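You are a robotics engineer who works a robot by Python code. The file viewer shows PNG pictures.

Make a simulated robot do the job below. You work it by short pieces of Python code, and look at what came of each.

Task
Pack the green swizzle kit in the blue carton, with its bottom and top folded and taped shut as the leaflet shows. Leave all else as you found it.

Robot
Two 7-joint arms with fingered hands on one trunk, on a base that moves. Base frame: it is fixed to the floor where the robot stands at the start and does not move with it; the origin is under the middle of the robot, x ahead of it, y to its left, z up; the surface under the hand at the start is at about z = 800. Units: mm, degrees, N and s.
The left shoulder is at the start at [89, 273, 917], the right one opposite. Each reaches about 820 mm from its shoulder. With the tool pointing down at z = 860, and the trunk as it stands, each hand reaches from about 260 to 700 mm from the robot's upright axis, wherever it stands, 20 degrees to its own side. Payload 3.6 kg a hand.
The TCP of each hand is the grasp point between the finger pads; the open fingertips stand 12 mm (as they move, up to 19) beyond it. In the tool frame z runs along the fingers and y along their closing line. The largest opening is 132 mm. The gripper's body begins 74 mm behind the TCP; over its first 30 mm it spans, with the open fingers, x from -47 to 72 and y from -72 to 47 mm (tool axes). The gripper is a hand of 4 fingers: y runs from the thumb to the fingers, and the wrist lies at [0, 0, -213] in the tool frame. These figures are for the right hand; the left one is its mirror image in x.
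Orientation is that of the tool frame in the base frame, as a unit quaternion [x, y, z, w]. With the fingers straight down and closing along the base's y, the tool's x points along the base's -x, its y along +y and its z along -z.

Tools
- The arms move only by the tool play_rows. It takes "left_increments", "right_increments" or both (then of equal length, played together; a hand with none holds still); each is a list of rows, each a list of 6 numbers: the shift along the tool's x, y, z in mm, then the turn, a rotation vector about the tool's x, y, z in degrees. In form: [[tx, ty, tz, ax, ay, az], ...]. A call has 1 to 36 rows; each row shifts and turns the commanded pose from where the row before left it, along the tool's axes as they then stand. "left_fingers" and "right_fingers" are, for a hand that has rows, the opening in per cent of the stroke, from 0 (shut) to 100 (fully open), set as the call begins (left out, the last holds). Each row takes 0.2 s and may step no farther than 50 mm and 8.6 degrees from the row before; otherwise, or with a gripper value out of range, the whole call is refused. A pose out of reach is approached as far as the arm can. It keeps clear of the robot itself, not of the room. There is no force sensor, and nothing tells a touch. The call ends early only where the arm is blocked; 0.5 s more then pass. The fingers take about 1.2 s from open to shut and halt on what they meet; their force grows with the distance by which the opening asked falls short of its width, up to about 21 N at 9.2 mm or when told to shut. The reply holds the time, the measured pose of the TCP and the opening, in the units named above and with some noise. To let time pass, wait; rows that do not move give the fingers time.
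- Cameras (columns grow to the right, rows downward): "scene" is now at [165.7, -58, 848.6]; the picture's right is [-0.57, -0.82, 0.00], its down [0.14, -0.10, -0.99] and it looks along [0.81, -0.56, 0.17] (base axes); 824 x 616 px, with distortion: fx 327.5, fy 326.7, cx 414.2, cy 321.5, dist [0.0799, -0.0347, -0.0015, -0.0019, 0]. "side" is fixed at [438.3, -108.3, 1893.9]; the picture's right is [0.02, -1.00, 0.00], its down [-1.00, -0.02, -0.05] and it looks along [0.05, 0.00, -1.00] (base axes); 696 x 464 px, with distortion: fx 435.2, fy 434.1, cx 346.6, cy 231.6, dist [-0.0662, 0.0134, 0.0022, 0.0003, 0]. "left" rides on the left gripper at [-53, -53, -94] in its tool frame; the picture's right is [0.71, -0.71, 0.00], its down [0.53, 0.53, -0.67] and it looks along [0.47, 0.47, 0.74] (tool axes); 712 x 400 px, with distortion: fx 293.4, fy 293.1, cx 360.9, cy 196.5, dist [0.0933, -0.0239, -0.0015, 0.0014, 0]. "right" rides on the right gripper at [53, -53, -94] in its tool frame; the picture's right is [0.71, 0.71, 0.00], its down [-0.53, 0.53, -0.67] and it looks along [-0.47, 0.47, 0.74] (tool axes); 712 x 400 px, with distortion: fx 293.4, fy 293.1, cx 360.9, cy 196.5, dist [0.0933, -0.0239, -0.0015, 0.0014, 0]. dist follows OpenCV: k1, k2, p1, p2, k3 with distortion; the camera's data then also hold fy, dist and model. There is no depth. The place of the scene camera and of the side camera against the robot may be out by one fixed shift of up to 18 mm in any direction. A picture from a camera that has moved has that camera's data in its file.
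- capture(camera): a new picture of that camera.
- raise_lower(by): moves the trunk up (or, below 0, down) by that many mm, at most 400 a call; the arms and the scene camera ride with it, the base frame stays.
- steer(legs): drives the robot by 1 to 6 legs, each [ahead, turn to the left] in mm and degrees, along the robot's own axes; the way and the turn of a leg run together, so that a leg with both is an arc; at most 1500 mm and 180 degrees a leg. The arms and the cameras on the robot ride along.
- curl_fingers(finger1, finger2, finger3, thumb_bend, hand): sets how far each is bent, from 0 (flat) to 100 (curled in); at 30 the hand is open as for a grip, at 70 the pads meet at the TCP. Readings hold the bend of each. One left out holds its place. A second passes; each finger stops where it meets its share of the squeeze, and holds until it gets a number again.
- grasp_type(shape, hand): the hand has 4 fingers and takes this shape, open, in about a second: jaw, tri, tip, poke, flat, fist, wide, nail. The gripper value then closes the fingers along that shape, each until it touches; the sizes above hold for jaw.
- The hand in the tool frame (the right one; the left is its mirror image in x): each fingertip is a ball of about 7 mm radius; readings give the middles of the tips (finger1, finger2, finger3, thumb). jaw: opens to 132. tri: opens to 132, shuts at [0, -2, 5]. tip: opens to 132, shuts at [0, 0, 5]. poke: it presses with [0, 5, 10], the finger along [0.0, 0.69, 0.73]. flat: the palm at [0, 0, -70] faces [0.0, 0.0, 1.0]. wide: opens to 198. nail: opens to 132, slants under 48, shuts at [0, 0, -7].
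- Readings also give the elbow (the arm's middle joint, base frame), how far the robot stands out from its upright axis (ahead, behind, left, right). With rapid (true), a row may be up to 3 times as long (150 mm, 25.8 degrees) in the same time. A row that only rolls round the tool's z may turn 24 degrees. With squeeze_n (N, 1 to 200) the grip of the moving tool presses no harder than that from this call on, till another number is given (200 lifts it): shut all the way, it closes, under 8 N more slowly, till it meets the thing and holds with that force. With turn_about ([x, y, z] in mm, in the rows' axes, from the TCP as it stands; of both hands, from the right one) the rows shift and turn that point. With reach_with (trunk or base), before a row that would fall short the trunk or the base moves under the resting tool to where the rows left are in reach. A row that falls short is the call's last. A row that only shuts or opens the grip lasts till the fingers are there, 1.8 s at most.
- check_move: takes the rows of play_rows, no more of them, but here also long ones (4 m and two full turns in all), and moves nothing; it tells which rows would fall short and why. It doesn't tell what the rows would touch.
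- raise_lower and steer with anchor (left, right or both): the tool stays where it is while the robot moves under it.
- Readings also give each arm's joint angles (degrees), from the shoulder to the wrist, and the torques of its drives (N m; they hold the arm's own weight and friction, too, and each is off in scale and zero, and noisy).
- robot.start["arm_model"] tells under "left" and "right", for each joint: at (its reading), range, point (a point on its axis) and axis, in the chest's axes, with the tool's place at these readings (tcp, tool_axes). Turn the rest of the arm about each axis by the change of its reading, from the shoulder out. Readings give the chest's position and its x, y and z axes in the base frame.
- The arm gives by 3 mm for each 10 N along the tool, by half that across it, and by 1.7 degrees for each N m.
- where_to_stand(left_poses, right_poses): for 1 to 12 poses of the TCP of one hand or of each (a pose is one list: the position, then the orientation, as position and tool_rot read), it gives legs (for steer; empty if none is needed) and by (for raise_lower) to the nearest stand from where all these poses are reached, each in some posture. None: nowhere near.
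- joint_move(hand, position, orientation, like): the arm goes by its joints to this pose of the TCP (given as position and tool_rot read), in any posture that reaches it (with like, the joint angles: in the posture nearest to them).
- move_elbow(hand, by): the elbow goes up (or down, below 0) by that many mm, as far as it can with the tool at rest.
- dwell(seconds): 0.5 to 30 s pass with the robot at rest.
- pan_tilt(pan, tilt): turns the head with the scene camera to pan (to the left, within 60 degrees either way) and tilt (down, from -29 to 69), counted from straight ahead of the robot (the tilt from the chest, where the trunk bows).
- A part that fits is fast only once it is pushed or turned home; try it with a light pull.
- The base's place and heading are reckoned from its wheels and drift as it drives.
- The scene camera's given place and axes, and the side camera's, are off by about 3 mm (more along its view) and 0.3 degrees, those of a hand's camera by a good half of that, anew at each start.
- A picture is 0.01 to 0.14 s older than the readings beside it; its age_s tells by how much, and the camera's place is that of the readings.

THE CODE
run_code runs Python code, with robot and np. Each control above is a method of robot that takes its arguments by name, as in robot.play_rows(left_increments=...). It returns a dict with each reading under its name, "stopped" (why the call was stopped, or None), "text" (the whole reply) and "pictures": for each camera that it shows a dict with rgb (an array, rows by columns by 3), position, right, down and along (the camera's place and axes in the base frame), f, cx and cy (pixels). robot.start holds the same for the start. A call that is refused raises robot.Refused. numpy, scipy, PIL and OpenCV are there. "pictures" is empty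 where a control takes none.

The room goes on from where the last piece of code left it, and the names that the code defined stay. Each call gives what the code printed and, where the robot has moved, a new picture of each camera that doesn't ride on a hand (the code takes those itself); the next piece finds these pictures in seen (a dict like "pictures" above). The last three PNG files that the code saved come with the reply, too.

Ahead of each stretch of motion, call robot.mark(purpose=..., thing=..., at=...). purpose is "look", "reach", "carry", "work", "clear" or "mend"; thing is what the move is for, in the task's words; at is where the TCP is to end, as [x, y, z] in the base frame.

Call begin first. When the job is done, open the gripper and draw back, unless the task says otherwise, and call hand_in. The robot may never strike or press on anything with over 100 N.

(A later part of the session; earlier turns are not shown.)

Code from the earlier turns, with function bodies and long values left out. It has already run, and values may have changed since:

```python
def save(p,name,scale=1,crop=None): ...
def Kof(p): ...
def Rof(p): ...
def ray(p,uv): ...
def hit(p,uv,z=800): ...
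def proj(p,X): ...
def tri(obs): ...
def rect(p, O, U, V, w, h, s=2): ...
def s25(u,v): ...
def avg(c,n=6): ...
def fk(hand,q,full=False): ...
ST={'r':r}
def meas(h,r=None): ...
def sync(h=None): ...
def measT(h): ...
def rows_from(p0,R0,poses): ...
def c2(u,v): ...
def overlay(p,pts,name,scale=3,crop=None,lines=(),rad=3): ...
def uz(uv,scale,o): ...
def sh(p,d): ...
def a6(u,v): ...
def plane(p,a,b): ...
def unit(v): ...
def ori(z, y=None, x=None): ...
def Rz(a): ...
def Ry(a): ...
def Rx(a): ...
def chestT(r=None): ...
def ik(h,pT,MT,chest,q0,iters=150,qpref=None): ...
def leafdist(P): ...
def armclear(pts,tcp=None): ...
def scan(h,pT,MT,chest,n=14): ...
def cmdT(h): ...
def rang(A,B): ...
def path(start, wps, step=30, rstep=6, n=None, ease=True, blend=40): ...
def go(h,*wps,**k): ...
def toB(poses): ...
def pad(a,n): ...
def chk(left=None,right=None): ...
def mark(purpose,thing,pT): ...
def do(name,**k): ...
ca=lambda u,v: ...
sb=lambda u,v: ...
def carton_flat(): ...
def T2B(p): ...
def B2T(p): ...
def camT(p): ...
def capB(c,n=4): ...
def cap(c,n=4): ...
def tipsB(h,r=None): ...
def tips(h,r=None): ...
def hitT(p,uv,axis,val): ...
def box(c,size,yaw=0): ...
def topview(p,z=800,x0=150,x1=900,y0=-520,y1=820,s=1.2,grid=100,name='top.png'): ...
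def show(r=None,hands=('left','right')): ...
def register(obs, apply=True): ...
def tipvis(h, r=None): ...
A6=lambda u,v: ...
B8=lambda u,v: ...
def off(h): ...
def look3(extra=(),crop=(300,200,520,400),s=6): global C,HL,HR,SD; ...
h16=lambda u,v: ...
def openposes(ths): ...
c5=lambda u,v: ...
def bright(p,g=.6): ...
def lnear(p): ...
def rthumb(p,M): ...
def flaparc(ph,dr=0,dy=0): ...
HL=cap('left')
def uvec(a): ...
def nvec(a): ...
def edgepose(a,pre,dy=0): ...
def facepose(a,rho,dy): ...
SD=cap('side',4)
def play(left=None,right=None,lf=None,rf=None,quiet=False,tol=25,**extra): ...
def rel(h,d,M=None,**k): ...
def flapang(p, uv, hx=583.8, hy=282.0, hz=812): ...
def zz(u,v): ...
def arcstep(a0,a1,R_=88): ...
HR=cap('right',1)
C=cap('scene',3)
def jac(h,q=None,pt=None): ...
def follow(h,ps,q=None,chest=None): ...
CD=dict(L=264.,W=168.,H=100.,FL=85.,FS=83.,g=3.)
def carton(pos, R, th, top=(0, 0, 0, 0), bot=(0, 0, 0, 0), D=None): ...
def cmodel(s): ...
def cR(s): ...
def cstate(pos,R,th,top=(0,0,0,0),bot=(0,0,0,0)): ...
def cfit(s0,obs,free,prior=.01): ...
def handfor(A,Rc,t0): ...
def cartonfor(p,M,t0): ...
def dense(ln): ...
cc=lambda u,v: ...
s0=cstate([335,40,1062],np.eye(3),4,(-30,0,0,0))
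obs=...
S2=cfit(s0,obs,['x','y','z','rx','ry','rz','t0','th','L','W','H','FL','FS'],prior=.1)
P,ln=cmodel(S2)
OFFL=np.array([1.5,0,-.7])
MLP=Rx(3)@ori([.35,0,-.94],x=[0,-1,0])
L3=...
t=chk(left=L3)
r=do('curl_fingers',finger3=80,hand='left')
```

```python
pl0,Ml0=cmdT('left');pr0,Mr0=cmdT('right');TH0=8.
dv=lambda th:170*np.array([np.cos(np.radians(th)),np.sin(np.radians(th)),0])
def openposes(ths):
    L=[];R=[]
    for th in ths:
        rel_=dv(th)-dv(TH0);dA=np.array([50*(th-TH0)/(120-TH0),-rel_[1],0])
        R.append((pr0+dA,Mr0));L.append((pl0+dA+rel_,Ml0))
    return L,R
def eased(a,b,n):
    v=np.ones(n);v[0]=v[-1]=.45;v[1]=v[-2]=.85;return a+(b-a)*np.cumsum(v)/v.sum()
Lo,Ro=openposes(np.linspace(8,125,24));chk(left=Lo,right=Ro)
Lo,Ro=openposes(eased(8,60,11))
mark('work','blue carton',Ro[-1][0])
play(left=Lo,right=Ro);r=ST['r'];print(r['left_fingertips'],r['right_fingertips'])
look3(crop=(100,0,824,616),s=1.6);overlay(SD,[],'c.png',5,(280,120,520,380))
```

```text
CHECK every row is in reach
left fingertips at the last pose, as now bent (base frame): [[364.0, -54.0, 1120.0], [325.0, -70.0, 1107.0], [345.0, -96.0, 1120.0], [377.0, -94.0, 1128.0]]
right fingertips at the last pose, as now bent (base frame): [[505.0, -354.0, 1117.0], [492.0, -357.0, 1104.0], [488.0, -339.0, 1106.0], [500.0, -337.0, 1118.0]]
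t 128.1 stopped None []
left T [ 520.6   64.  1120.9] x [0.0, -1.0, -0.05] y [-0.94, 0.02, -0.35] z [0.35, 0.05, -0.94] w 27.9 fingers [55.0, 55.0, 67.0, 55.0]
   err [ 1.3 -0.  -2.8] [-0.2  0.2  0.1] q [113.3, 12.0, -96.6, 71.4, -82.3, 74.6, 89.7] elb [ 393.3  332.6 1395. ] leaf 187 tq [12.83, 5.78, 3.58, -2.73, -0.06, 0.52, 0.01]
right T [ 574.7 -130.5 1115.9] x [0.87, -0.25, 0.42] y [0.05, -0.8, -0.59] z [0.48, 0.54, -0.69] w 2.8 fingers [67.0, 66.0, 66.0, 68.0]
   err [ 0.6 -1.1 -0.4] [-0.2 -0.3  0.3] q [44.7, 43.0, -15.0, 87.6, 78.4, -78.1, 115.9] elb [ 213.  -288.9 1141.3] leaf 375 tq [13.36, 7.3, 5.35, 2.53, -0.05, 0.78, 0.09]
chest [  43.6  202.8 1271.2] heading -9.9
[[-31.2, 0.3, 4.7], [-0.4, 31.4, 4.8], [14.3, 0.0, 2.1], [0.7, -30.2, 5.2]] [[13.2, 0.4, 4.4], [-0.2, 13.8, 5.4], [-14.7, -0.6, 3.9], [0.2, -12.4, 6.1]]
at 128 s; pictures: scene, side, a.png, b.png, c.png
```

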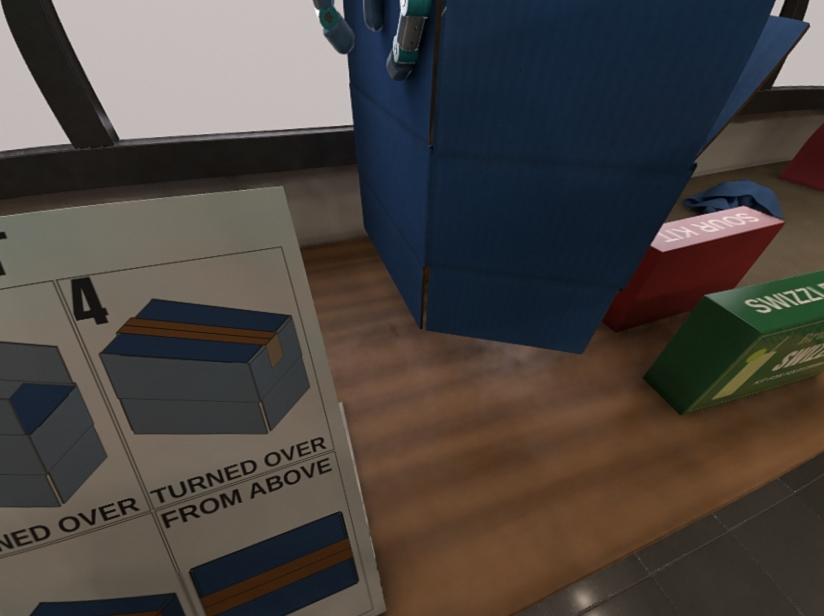

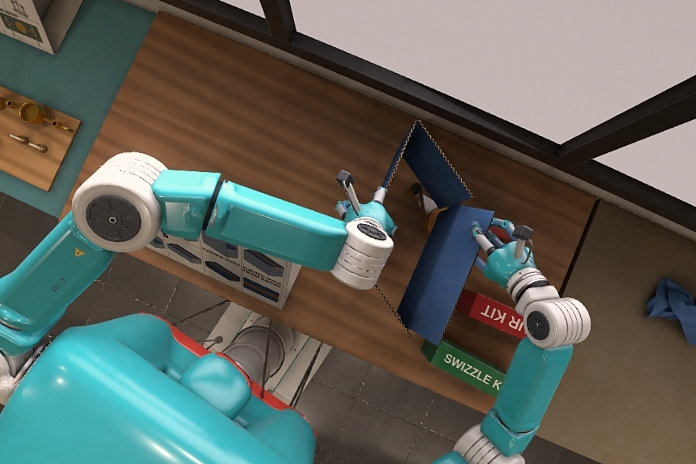

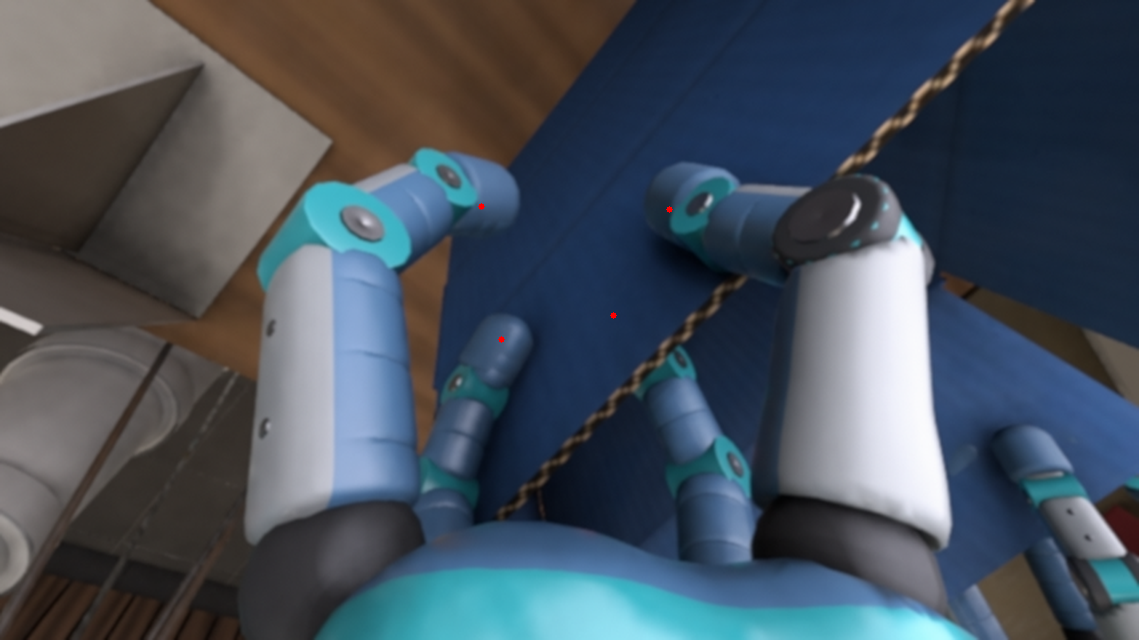

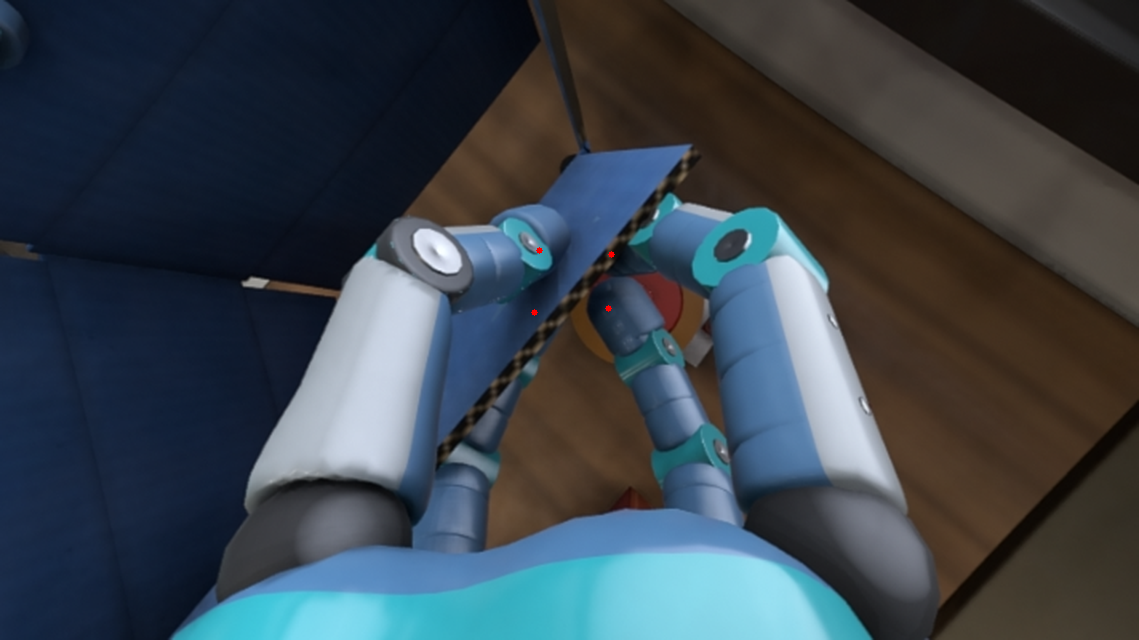

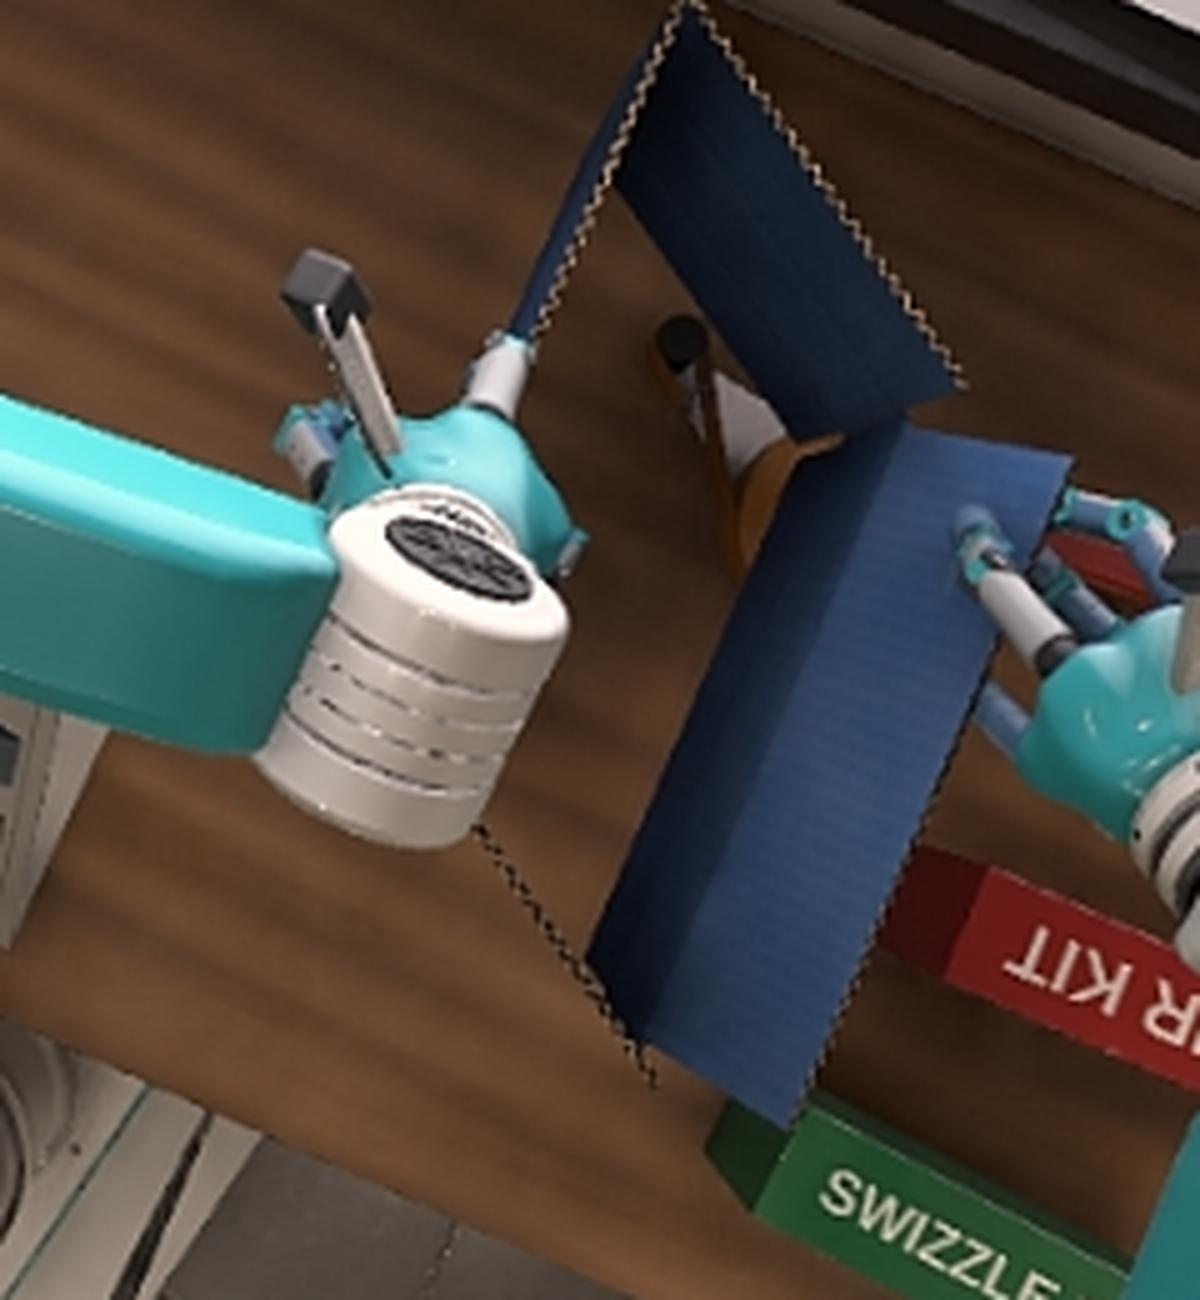

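```python
GV=[HR]
Lo,Ro=openposes(eased(60,118,12))
mark('work','blue carton',Ro[-1][0])
play(left=Lo,right=Ro);r=ST['r'];print(r['left_fingertips'],r['right_fingertips'])
look3(crop=(100,0,824,616),s=1.6);overlay(SD,[],'c.png',5,(280,120,520,380))
```

```text
t 130.9 stopped None []
left T [ 381.9   63.8 1124. ] x [0.0, -1.0, -0.05] y [-0.94, 0.02, -0.34] z [0.35, 0.05, -0.94] w 28.1 fingers [55.0, 56.0, 67.0, 55.0]
   err [ 1.5 -0.2  0.3] [-0.1  0.2  0.1] q [121.0, 10.8, -92.5, 94.4, -81.3, 75.6, 114.6] elb [ 366.2  314.9 1430.5] leaf 167 tq [10.62, 6.06, 4.5, -2.21, 0.1, 0.21, -0.04]
right T [ 601.2 -132.1 1116.5] x [0.87, -0.25, 0.42] y [0.05, -0.8, -0.6] z [0.48, 0.54, -0.69] w 3.2 fingers [66.0, 66.0, 66.0, 68.0]
   err [1.2 0.2 0.2] [-0.  -0.5  0.4] q [48.6, 40.8, -16.1, 79.9, 78.0, -77.8, 112.1] elb [ 231.7 -282.9 1151. ] leaf 387 tq [15.16, 6.73, 4.76, 2.74, 0.05, 0.92, 0.17]
chest [  43.4  202.7 1271.2] heading -9.9
[[-31.2, 0.3, 4.7], [-0.4, 31.4, 4.8], [13.6, -0.4, 1.7], [0.7, -30.2, 5.2]] [[13.2, 0.4, 4.4], [-0.2, 13.8, 5.4], [-14.7, -0.6, 3.9], [0.2, -12.4, 6.1]]
at 131 s; pictures: scene, side, a.png, b.png, c.png
```

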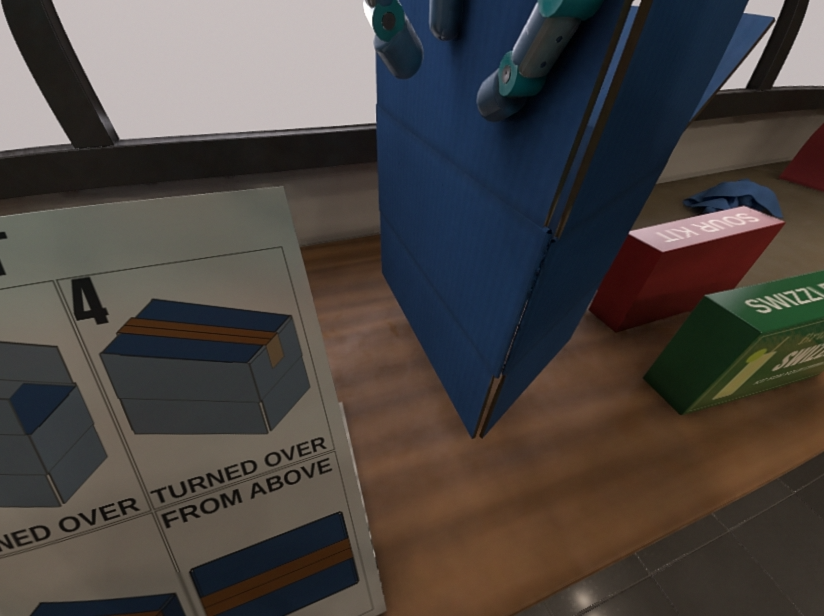

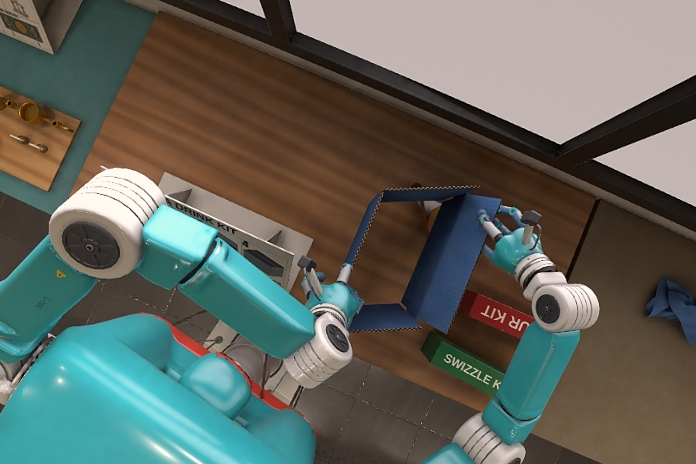

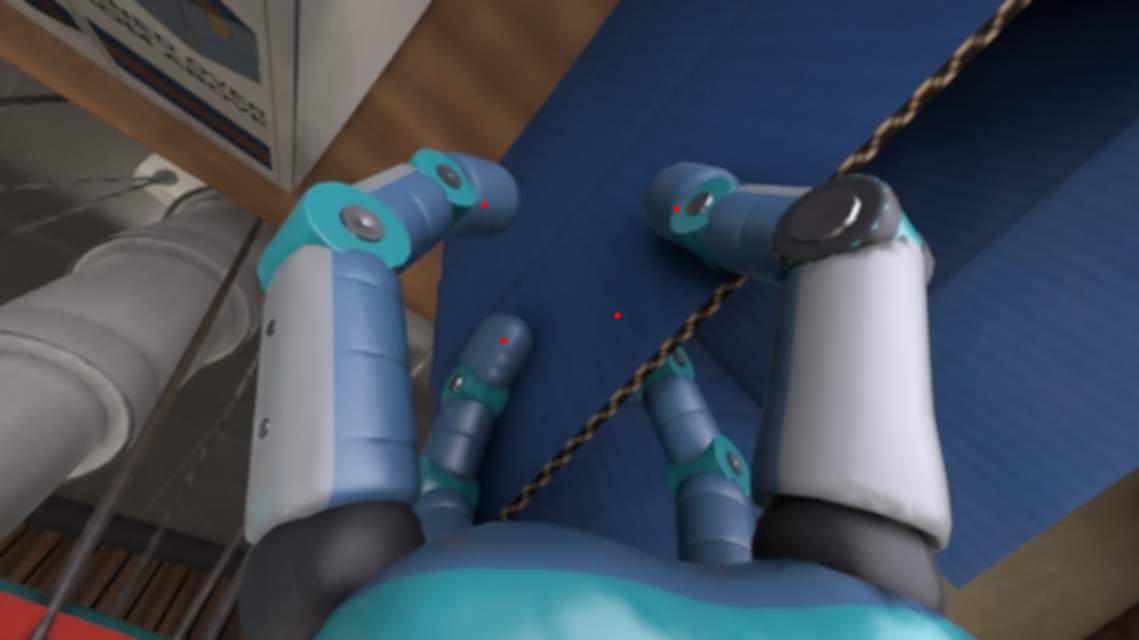

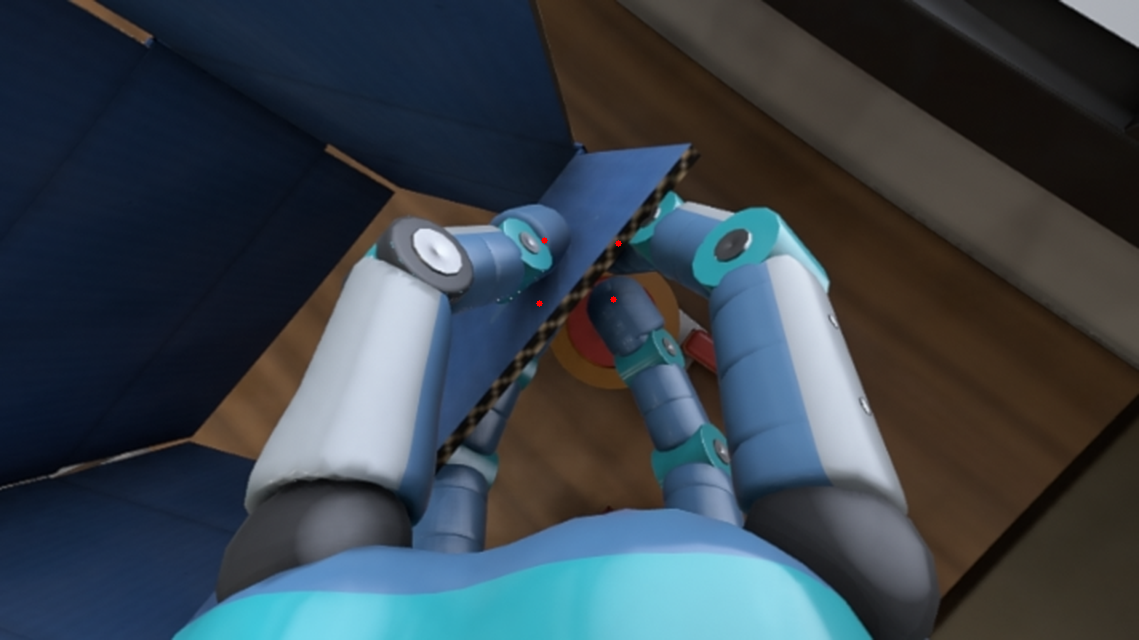

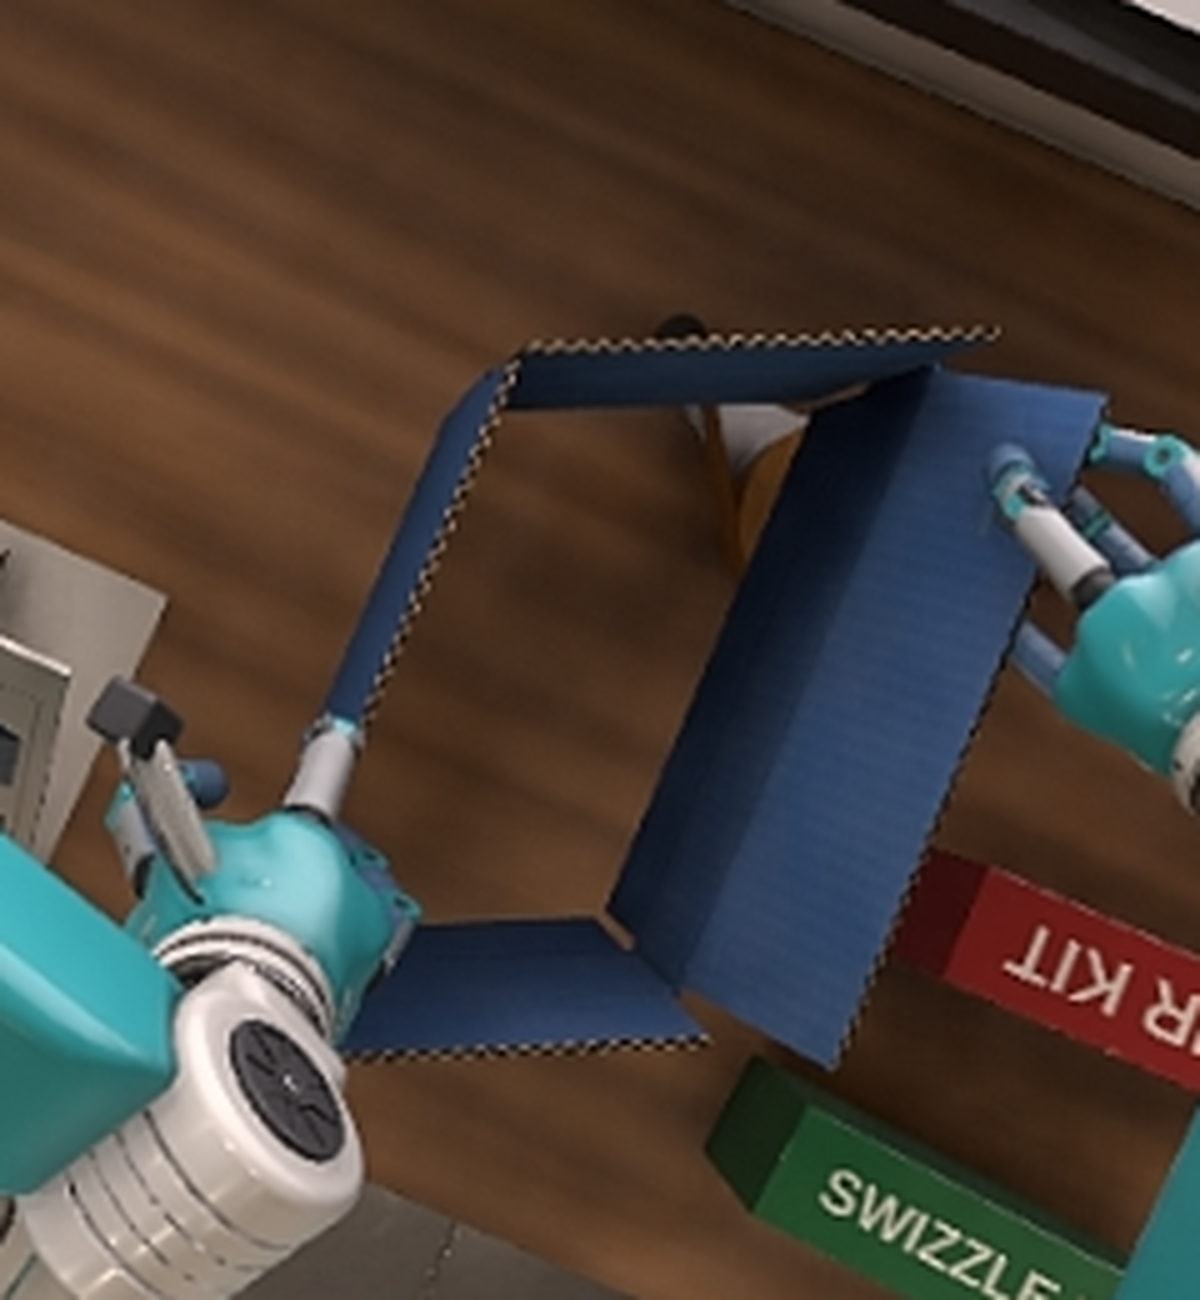

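```python
sd=lambda u,v:(280+(u+.5)/5-.5,120+(v+.5)/5-.5)
h=lambda u,v:((u+.5)/1.6-.5,(v+.5)/1.6-.5)
obs=[(C,'Dt',(554,233)),(C,'Db',(498,377)),(C,'b2b',(474,437)),(C,'b3a',(484,436)),(C,'b2a',(383,274)),(C,'Ct',(377,103)),(C,'t0a',(773,17)),(C,'b3b',(573,336)),
(SD,'t1a',sd(999,331)),(SD,'t1b',sd(527,349)),(SD,'t0b',sd(1104,396)),(SD,'t0a',sd(836,1069)),(SD,'t3b',sd(708,1040)),(SD,'Bt',sd(938,368)),(SD,'At',sd(681,988)),(SD,'b0a',sd(607,910)),
(HR,'t0b',h(695,148)),(HR,'Ct',h(151,41)),(HR,'Cb',h(327,148)),(HR,'b2a',h(393,192)),(HR,'b2b',h(194,437)),(HR,'Bt',h(581,149))]
S3=cfit(cstate([384,-91,1062],np.eye(3),118,(-30,0,0,0)),obs,['x','y','z','rx','ry','rz','t0','t2','th','L','W','H','FL','FS'],prior=.1)
P,ln=cmodel(S3)
for k in ['At','Bt','Ct','Dt','b0a','b0b','b2a','b2b','b1a','b3a']: print(k,P[k])
overlay(SD,[],'a.png',5,(280,120,520,380),lines=ln)
```

```text
{'x': 380.3, 'y': -97.7, 'z': 1060.6, 'rx': 2.2, 'ry': -1.4, 'rz': 1.4, 't0': -29.2, 't2': -0.0, 'th': 114.5, 'L': 259.2, 'W': 172.4, 'H': 102.7, 'FL': 85.7, 'FS': 78.7}
res [('Dt', [-1.5, -1.0]), ('Db', [1.8, 0.1]), ('b2b', [1.4, 1.5]), ('b3a', [-3.1, -0.9]), ('b2a', [1.5, -0.6]), ('Ct', [2.3, 2.2]), ('t0a', [4.4, 1.9]), ('b3b', [-1.7, 0.3]), ('t1a', [-0.6, 1.1]), ('t1b', [-1.9, 0.1]), ('t0b', [0.5, -0.8]), ('t0a', [-0.4, -0.5]), ('t3b', [1.1, -1.6]), ('Bt', [-0.3, -1.5]), ('At', [-0.2, 0.4]), ('b0a', [0.2, 0.1]), ('t0b', [-0.0, -0.5]), ('Ct', [-0.9, -0.0]), ('Cb', [-0.3, -0.6]), ('b2a', [1.3, 0.3]), ('b2b', [-0.1, 0.3]), ('Bt', [0.2, 0.7])]
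axes [[0.999, 0.024, 0.025], [-0.025, 0.999, 0.038], [-0.024, -0.039, 0.999]]
At [ 380.3  -97.7 1060.6]
Bt [ 639.4  -91.6 1067.1]
Ct [ 564.1   63.5 1071.3]
Dt [ 305.    57.4 1064.8]
b0a [387.8 -90.4 872.5]
b0b [640.9 -84.4 878.9]
b2a [565.7  70.7 883.1]
b2b [312.6  64.7 876.7]
b1a [642.5 -81.9 886. ]
b3a [310.7  61.7 883.5]
at 131 s; pictures: a.png
```

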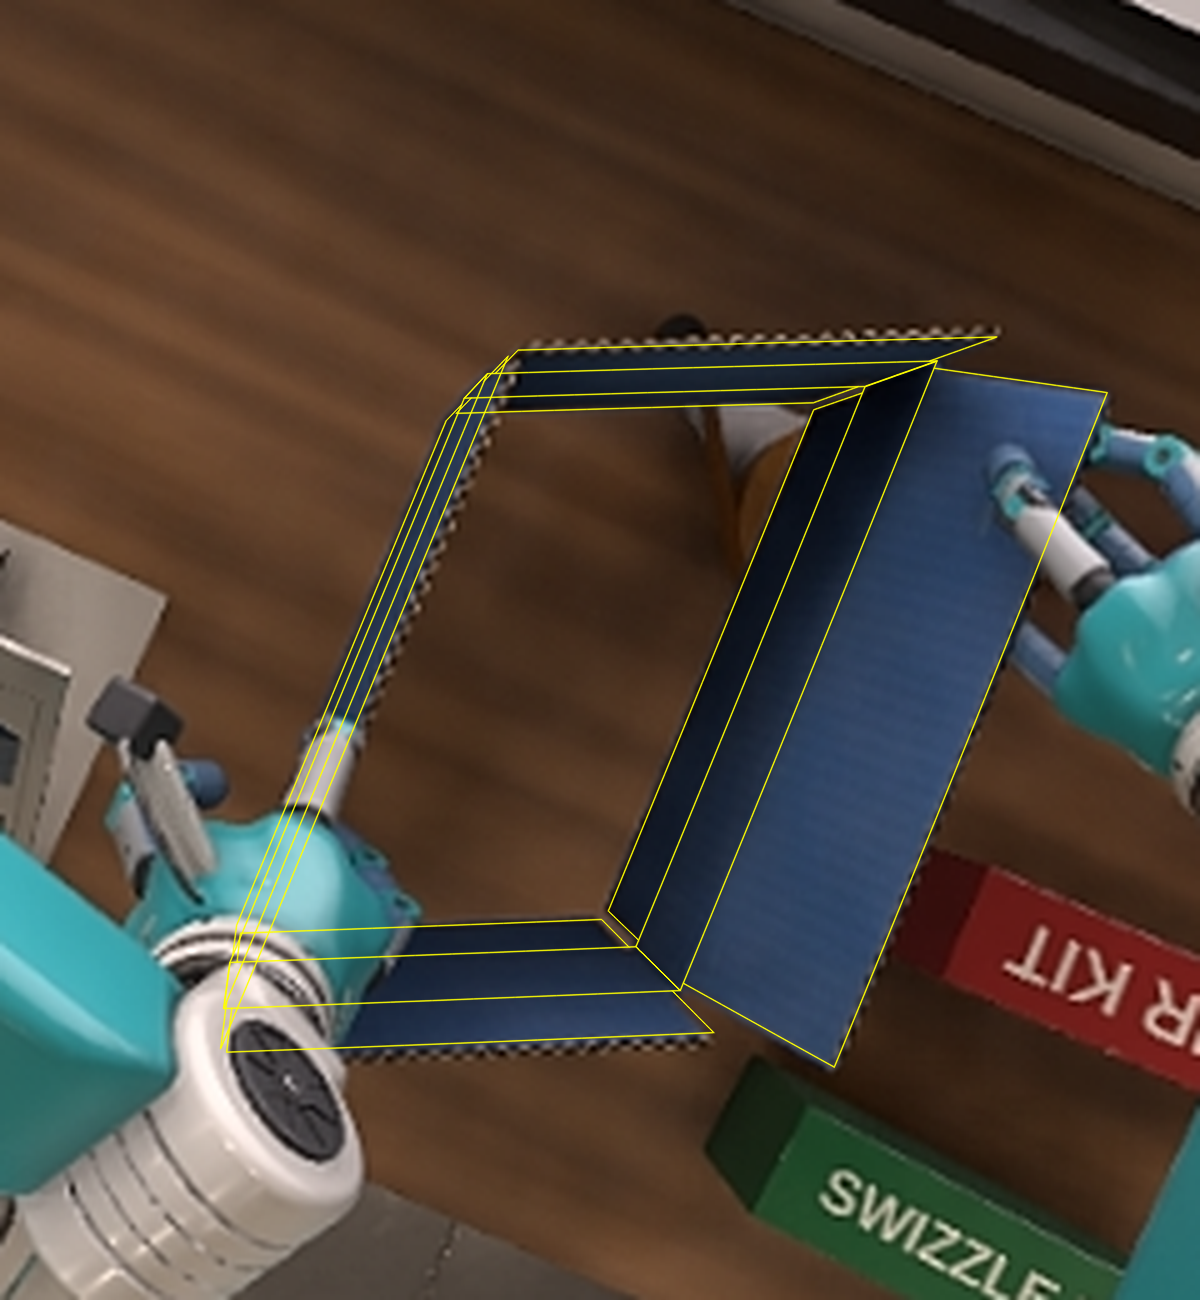

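```python
pl1,Ml1=cmdT('left');pr1,Mr1=cmdT('right')
Lo=[];Ro=[]
for u in eased(0,1,16):
    a=min(1,u/.62);w=np.clip((u-.45)/.55,0,1);a=a*a*(3-2*a)*.35+a*.65;w=w*w*(3-2*w)*.5+w*.5
    th=115.5+(90-115.5)*a;rel_=dv(th)-dv(115.5);dA=np.array([-128*a,-8*a,-74*w])
    Ro.append((pr1+dA,Mr1));Lo.append((pl1+dA+rel_+[0,0,-3*w],Ml1))
print([(p-pr1).round(0).tolist() for p,M in Ro]);print(Lo[-1][0])
t=chk(left=Lo,right=Ro)
if 'every row is in reach' in t['text']:
    mark('carry','blue carton',Ro[-1][0])
    play(left=Lo,right=Ro);r=ST['r'];print(r['left_fingertips'],r['right_fingertips'])
    look3(crop=(100,0,824,616),s=1.6);overlay(SD,[],'c.png',5,(280,120,520,380))
```

```text
[[-4.0, -0.0, 0.0], [-14.0, -1.0, 0.0], [-28.0, -2.0, 0.0], [-44.0, -3.0, 0.0], [-60.0, -4.0, 0.0], [-77.0, -5.0, 0.0], [-93.0, -6.0, 0.0], [-108.0, -7.0, -4.0], [-120.0, -8.0, -12.0], [-128.0, -8.0, -23.0], [-128.0, -8.0, -34.0], [-128.0, -8.0, -45.0], [-128.0, -8.0, -56.0], [-128.0, -8.0, -65.0], [-128.0, -8.0, -72.0], [-128.0, -8.0, -74.0]]
[ 325.6   72.6 1046.7]
CHECK every row is in reach
left fingertips at the last pose, as now bent (base frame): [[331.0, -30.0, 1043.0], [292.0, -46.0, 1030.0], [312.0, -71.0, 1043.0], [344.0, -70.0, 1052.0]]
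right fingertips at the last pose, as now bent (base frame): [[377.0, -320.0, 1044.0], [364.0, -322.0, 1030.0], [358.0, -304.0, 1033.0], [372.0, -302.0, 1044.0]]
t 134.4 stopped None []
left T [ 327.8   72.8 1046.6] x [0.0, -1.0, -0.05] y [-0.94, 0.02, -0.35] z [0.35, 0.05, -0.94] w 28.1 fingers [55.0, 56.0, 67.0, 55.0]
   err [ 2.2  0.2 -0.1] [-0.1  0.1  0.1] q [107.2, 3.9, -88.8, 101.3, -96.5, 83.1, 128.9] elb [ 386.8  298.4 1348.8] leaf 141 tq [9.79, 4.61, 4.85, -0.76, -0.12, 0.05, 0.04]
right T [ 473.7 -141.3 1042.5] x [0.87, -0.26, 0.41] y [0.04, -0.8, -0.59] z [0.48, 0.54, -0.69] w 2.0 fingers [66.0, 66.0, 67.0, 68.0]
   err [ 1.7 -1.   0.2] [-0.2 -0.1 -0. ] q [21.4, 47.8, -8.8, 108.4, 77.7, -73.4, 117.1] elb [ 105.5 -315.3 1088.4] leaf 346 tq [8.58, 7.48, 4.56, 3.0, 0.24, 0.47, 0.14]
chest [  43.3  204.2 1269.6] heading -9.9
[[-31.2, 0.3, 4.7], [-0.4, 31.4, 4.8], [13.6, -0.4, 1.7], [0.7, -30.2, 5.2]] [[11.5, 0.2, 5.8], [-0.2, 13.8, 5.4], [-11.5, -0.1, 6.8], [0.2, -12.4, 6.1]]
at 134 s; pictures: scene, side, a.png, b.png, c.png
```

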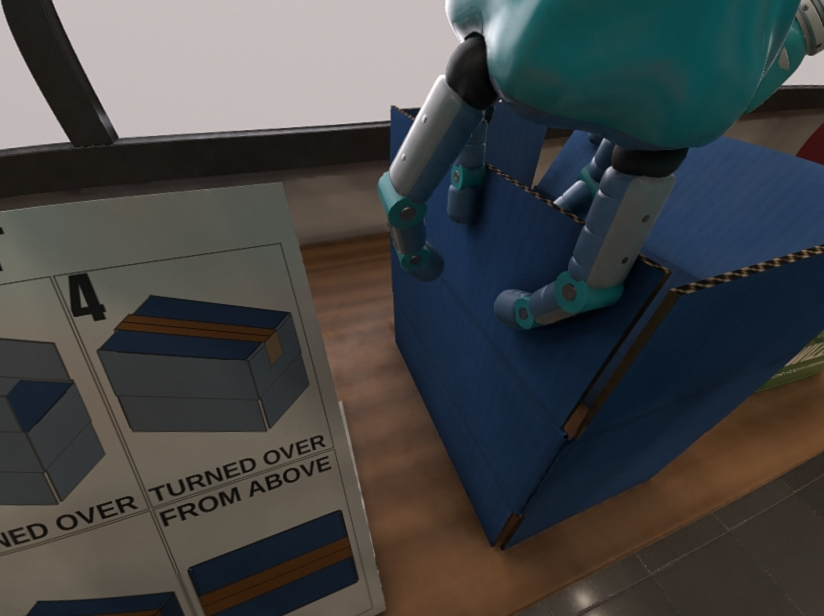

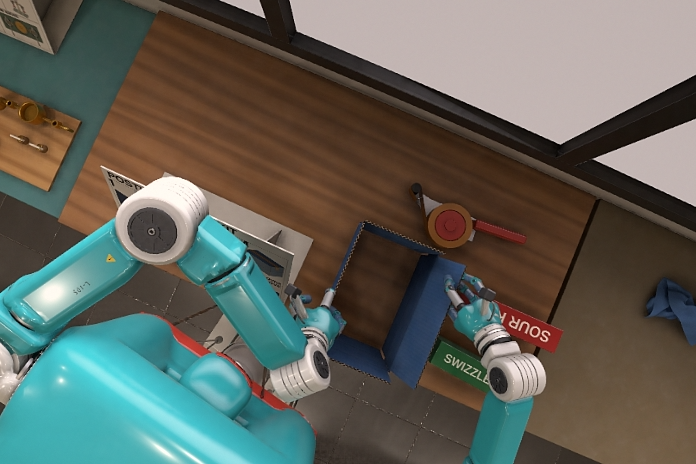

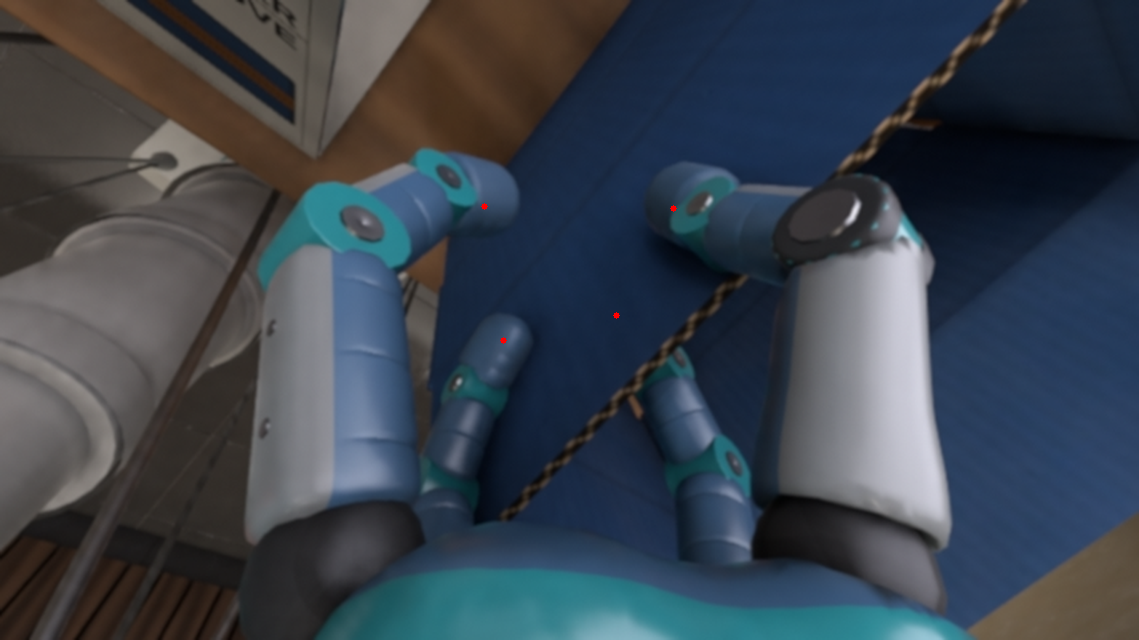

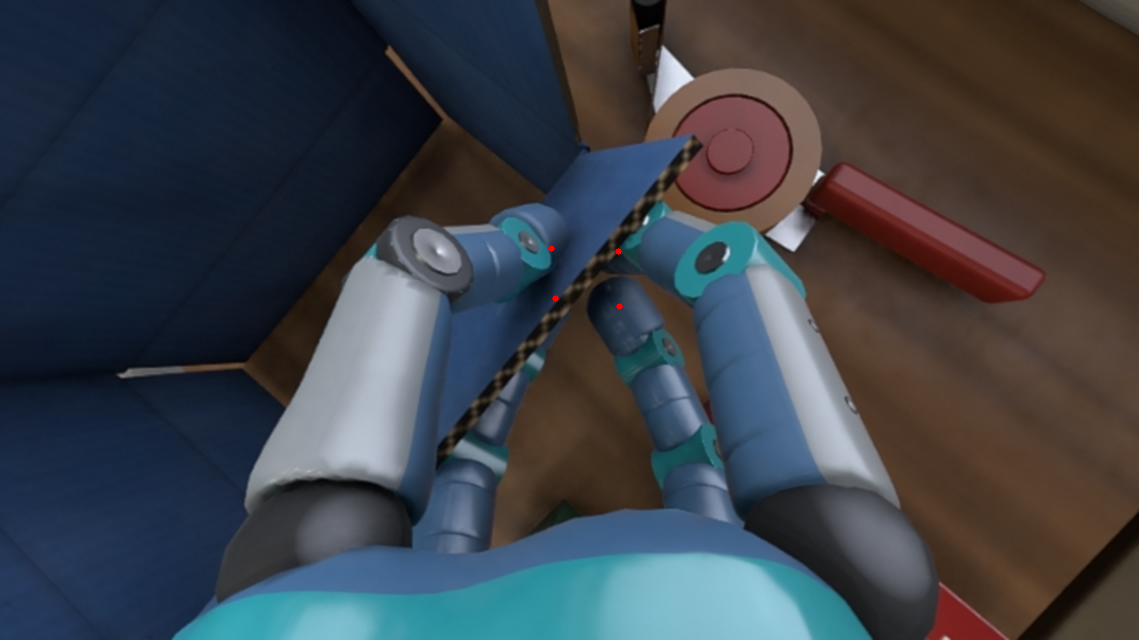

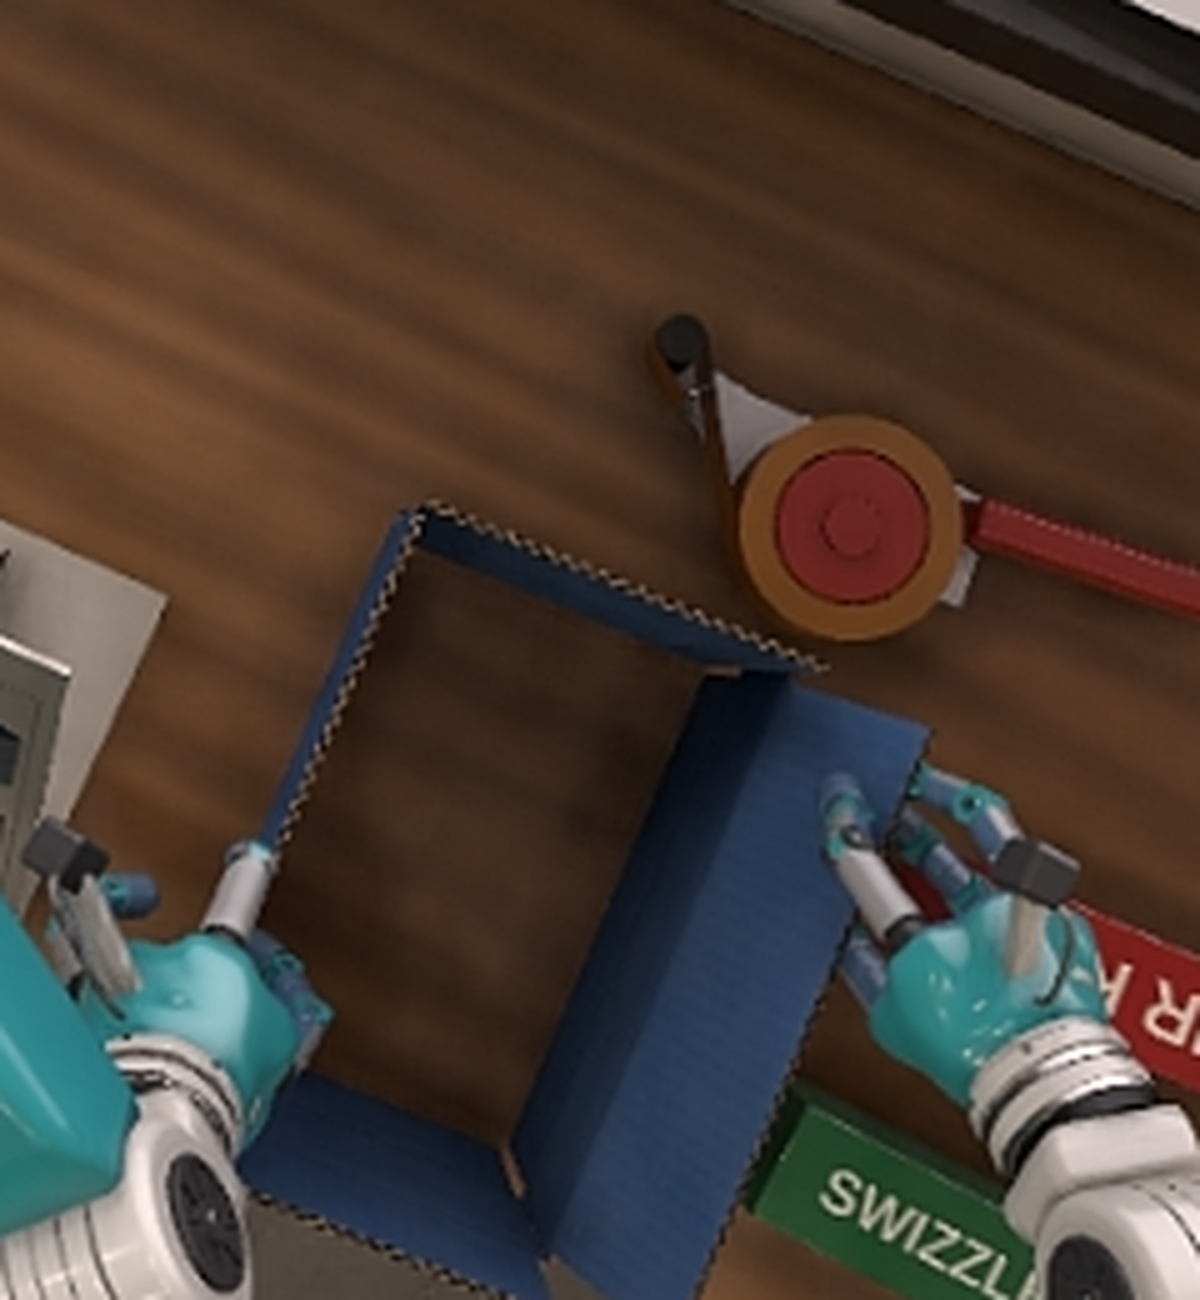

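```python
CD.update(L=260.,W=171.,H=102.,FL=85.5,FS=83.,ds=3.)
def carton(pos,R,th,top=(0,0,0,0),bot=(0,0,0,0),D=None):
    D=D or CD;L,W,H=D['L'],D['W'],D['H'];t=np.radians(th);d=np.array([np.cos(t),np.sin(t),0])
    Cn=[np.zeros(3),np.array([L,0,0]),np.array([L,0,0])+W*d,W*d];Z=np.array([0,0,1.]);P={};lines=[]
    T=lambda v:np.array(pos)+R@v
    for i in range(4):
        a,b=Cn[i],Cn[(i+1)%4];e=unit(b-a);n=np.cross(Z,e);F=D['FL'] if i%2==0 else D['FS'];ds=D['ds']*(i%2)
        P['ABCD'[i]+'t']=T(a);P['ABCD'[i]+'b']=T(a-H*Z)
        lines.append([T(a-ds*Z),T(b-ds*Z),T(b-(H-ds)*Z),T(a-(H-ds)*Z),T(a-ds*Z)])
        for k,an,s,z0 in (('t',top[i],1,-ds),('b',bot[i],-1,-H+ds)):
            an=np.radians(an);u=s*Z*np.cos(an)+n*np.sin(an);a1=a+D['g']*e+z0*Z;b1=b-D['g']*e+z0*Z
            P[f'{k}{i}a']=T(a1+F*u);P[f'{k}{i}b']=T(b1+F*u);P[f'{k}{i}ha']=T(a1);P[f'{k}{i}hb']=T(b1)
            lines.append([T(a1),T(a1+F*u),T(b1+F*u),T(b1)])
    return P,lines
obs=[(C,'Dt',(569,432)),(C,'Db',(515,513)),(C,'b2b',(493,545)),(C,'b3a',(505,549)),(C,'b2a',(396,343)),(C,'t2a',(393,106)),(C,'t2b',(669,272)),(C,'t3a',(675,292)),(C,'b3b',(647,481)),
(SD,'t1a',sd(829,668)),(SD,'t1b',sd(431,505)),(SD,'t2a',sd(421,512)),(SD,'t0b',sd(929,730)),(SD,'t0a',(417.3,389)),(SD,'t3b',(388.5,381)),(SD,'Bt',sd(793,677)),(SD,'At',sd(548,1260)),(SD,'b0a',sd(510,1147)),(SD,'b0b',sd(706,677)),
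(HR,'t0b',h(697,140)),(HR,'Cb',h(389,48)),(HR,'b2a',h(441,119)),(HR,'b2b',h(246,363)),(HR,'Bt',h(583,149)),(HR,'Db',h(121,375))]
S4=cfit(cstate([252,-105,988],np.eye(3),90,(-30,0,0,0)),obs,['x','y','z','rx','ry','rz','t0','t2','th','L','W','H','FL','FS'],prior=.1)
P,ln=cmodel(S4)
for k in ['At','Bt','Ct','Dt','b0a','b0b','b2a','b2b','b1a','b3a']: print(k,P[k])
overlay(SD,[],'a.png',5,(280,160,520,420),lines=ln);overlay(C,[],'b.png',2,(324,0,824,616),lines=ln)
HR8=cap('right',10);save(HR8,'c.png',4,(360,0,680,210));GV.append(HR8)
```

```text
{'x': 253.7, 'y': -103.3, 'z': 987.8, 'rx': 1.2, 'ry': -0.6, 'rz': 1.0, 't0': -29.6, 't2': 1.0, 'th': 90.6, 'L': 260.5, 'W': 169.8, 'H': 101.7, 'FL': 85.1, 'FS': 83.3}
res [('Dt', [1.2, 1.5]), ('Db', [3.5, 0.6]), ('b2b', [-0.2, 1.9]), ('b3a', [-6.0, -1.2]), ('b2a', [0.3, -2.7]), ('t2a', [-0.0, -1.8]), ('t2b', [0.2, 0.1]), ('t3a', [-1.8, -1.7]), ('b3b', [0.5, -4.6]), ('t1a', [-1.1, 0.1]), ('t1b', [-2.0, -0.3]), ('t2a', [-1.3, -0.7]), ('t0b', [-0.7, -1.7]), ('t0a', [-4.2, -0.6]), ('t3b', [2.4, 0.8]), ('Bt', [-1.8, -1.7]), ('At', [-1.5, -1.3]), ('b0a', [-1.7, -1.1]), ('b0b', [-1.4, -1.8]), ('t0b', [-0.2, 0.6]), ('Cb', [-0.3, 0.3]), ('b2a', [1.3, -0.5]), ('b2b', [-0.6, 0.7]), ('Bt', [1.6, 0.6]), ('Db', [3.0, 0.8])]
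axes [[1.0, 0.018, 0.011], [-0.018, 1.0, 0.021], [-0.011, -0.022, 1.0]]
At [ 253.7 -103.3  987.8]
Bt [514.1 -98.6 990.7]
Ct [509.2  71.1 994.3]
Dt [248.8  66.4 991.4]
b0a [258.8 -99.2 801.1]
b0b [513.2 -94.6 804. ]
b2a [508.3  75.1 807.6]
b2b [253.9  70.5 804.7]
b1a [516.  -91.7 808.9]
b3a [250.9  67.3 809.4]
at 134 s; pictures: a.png, b.png, c.png
```

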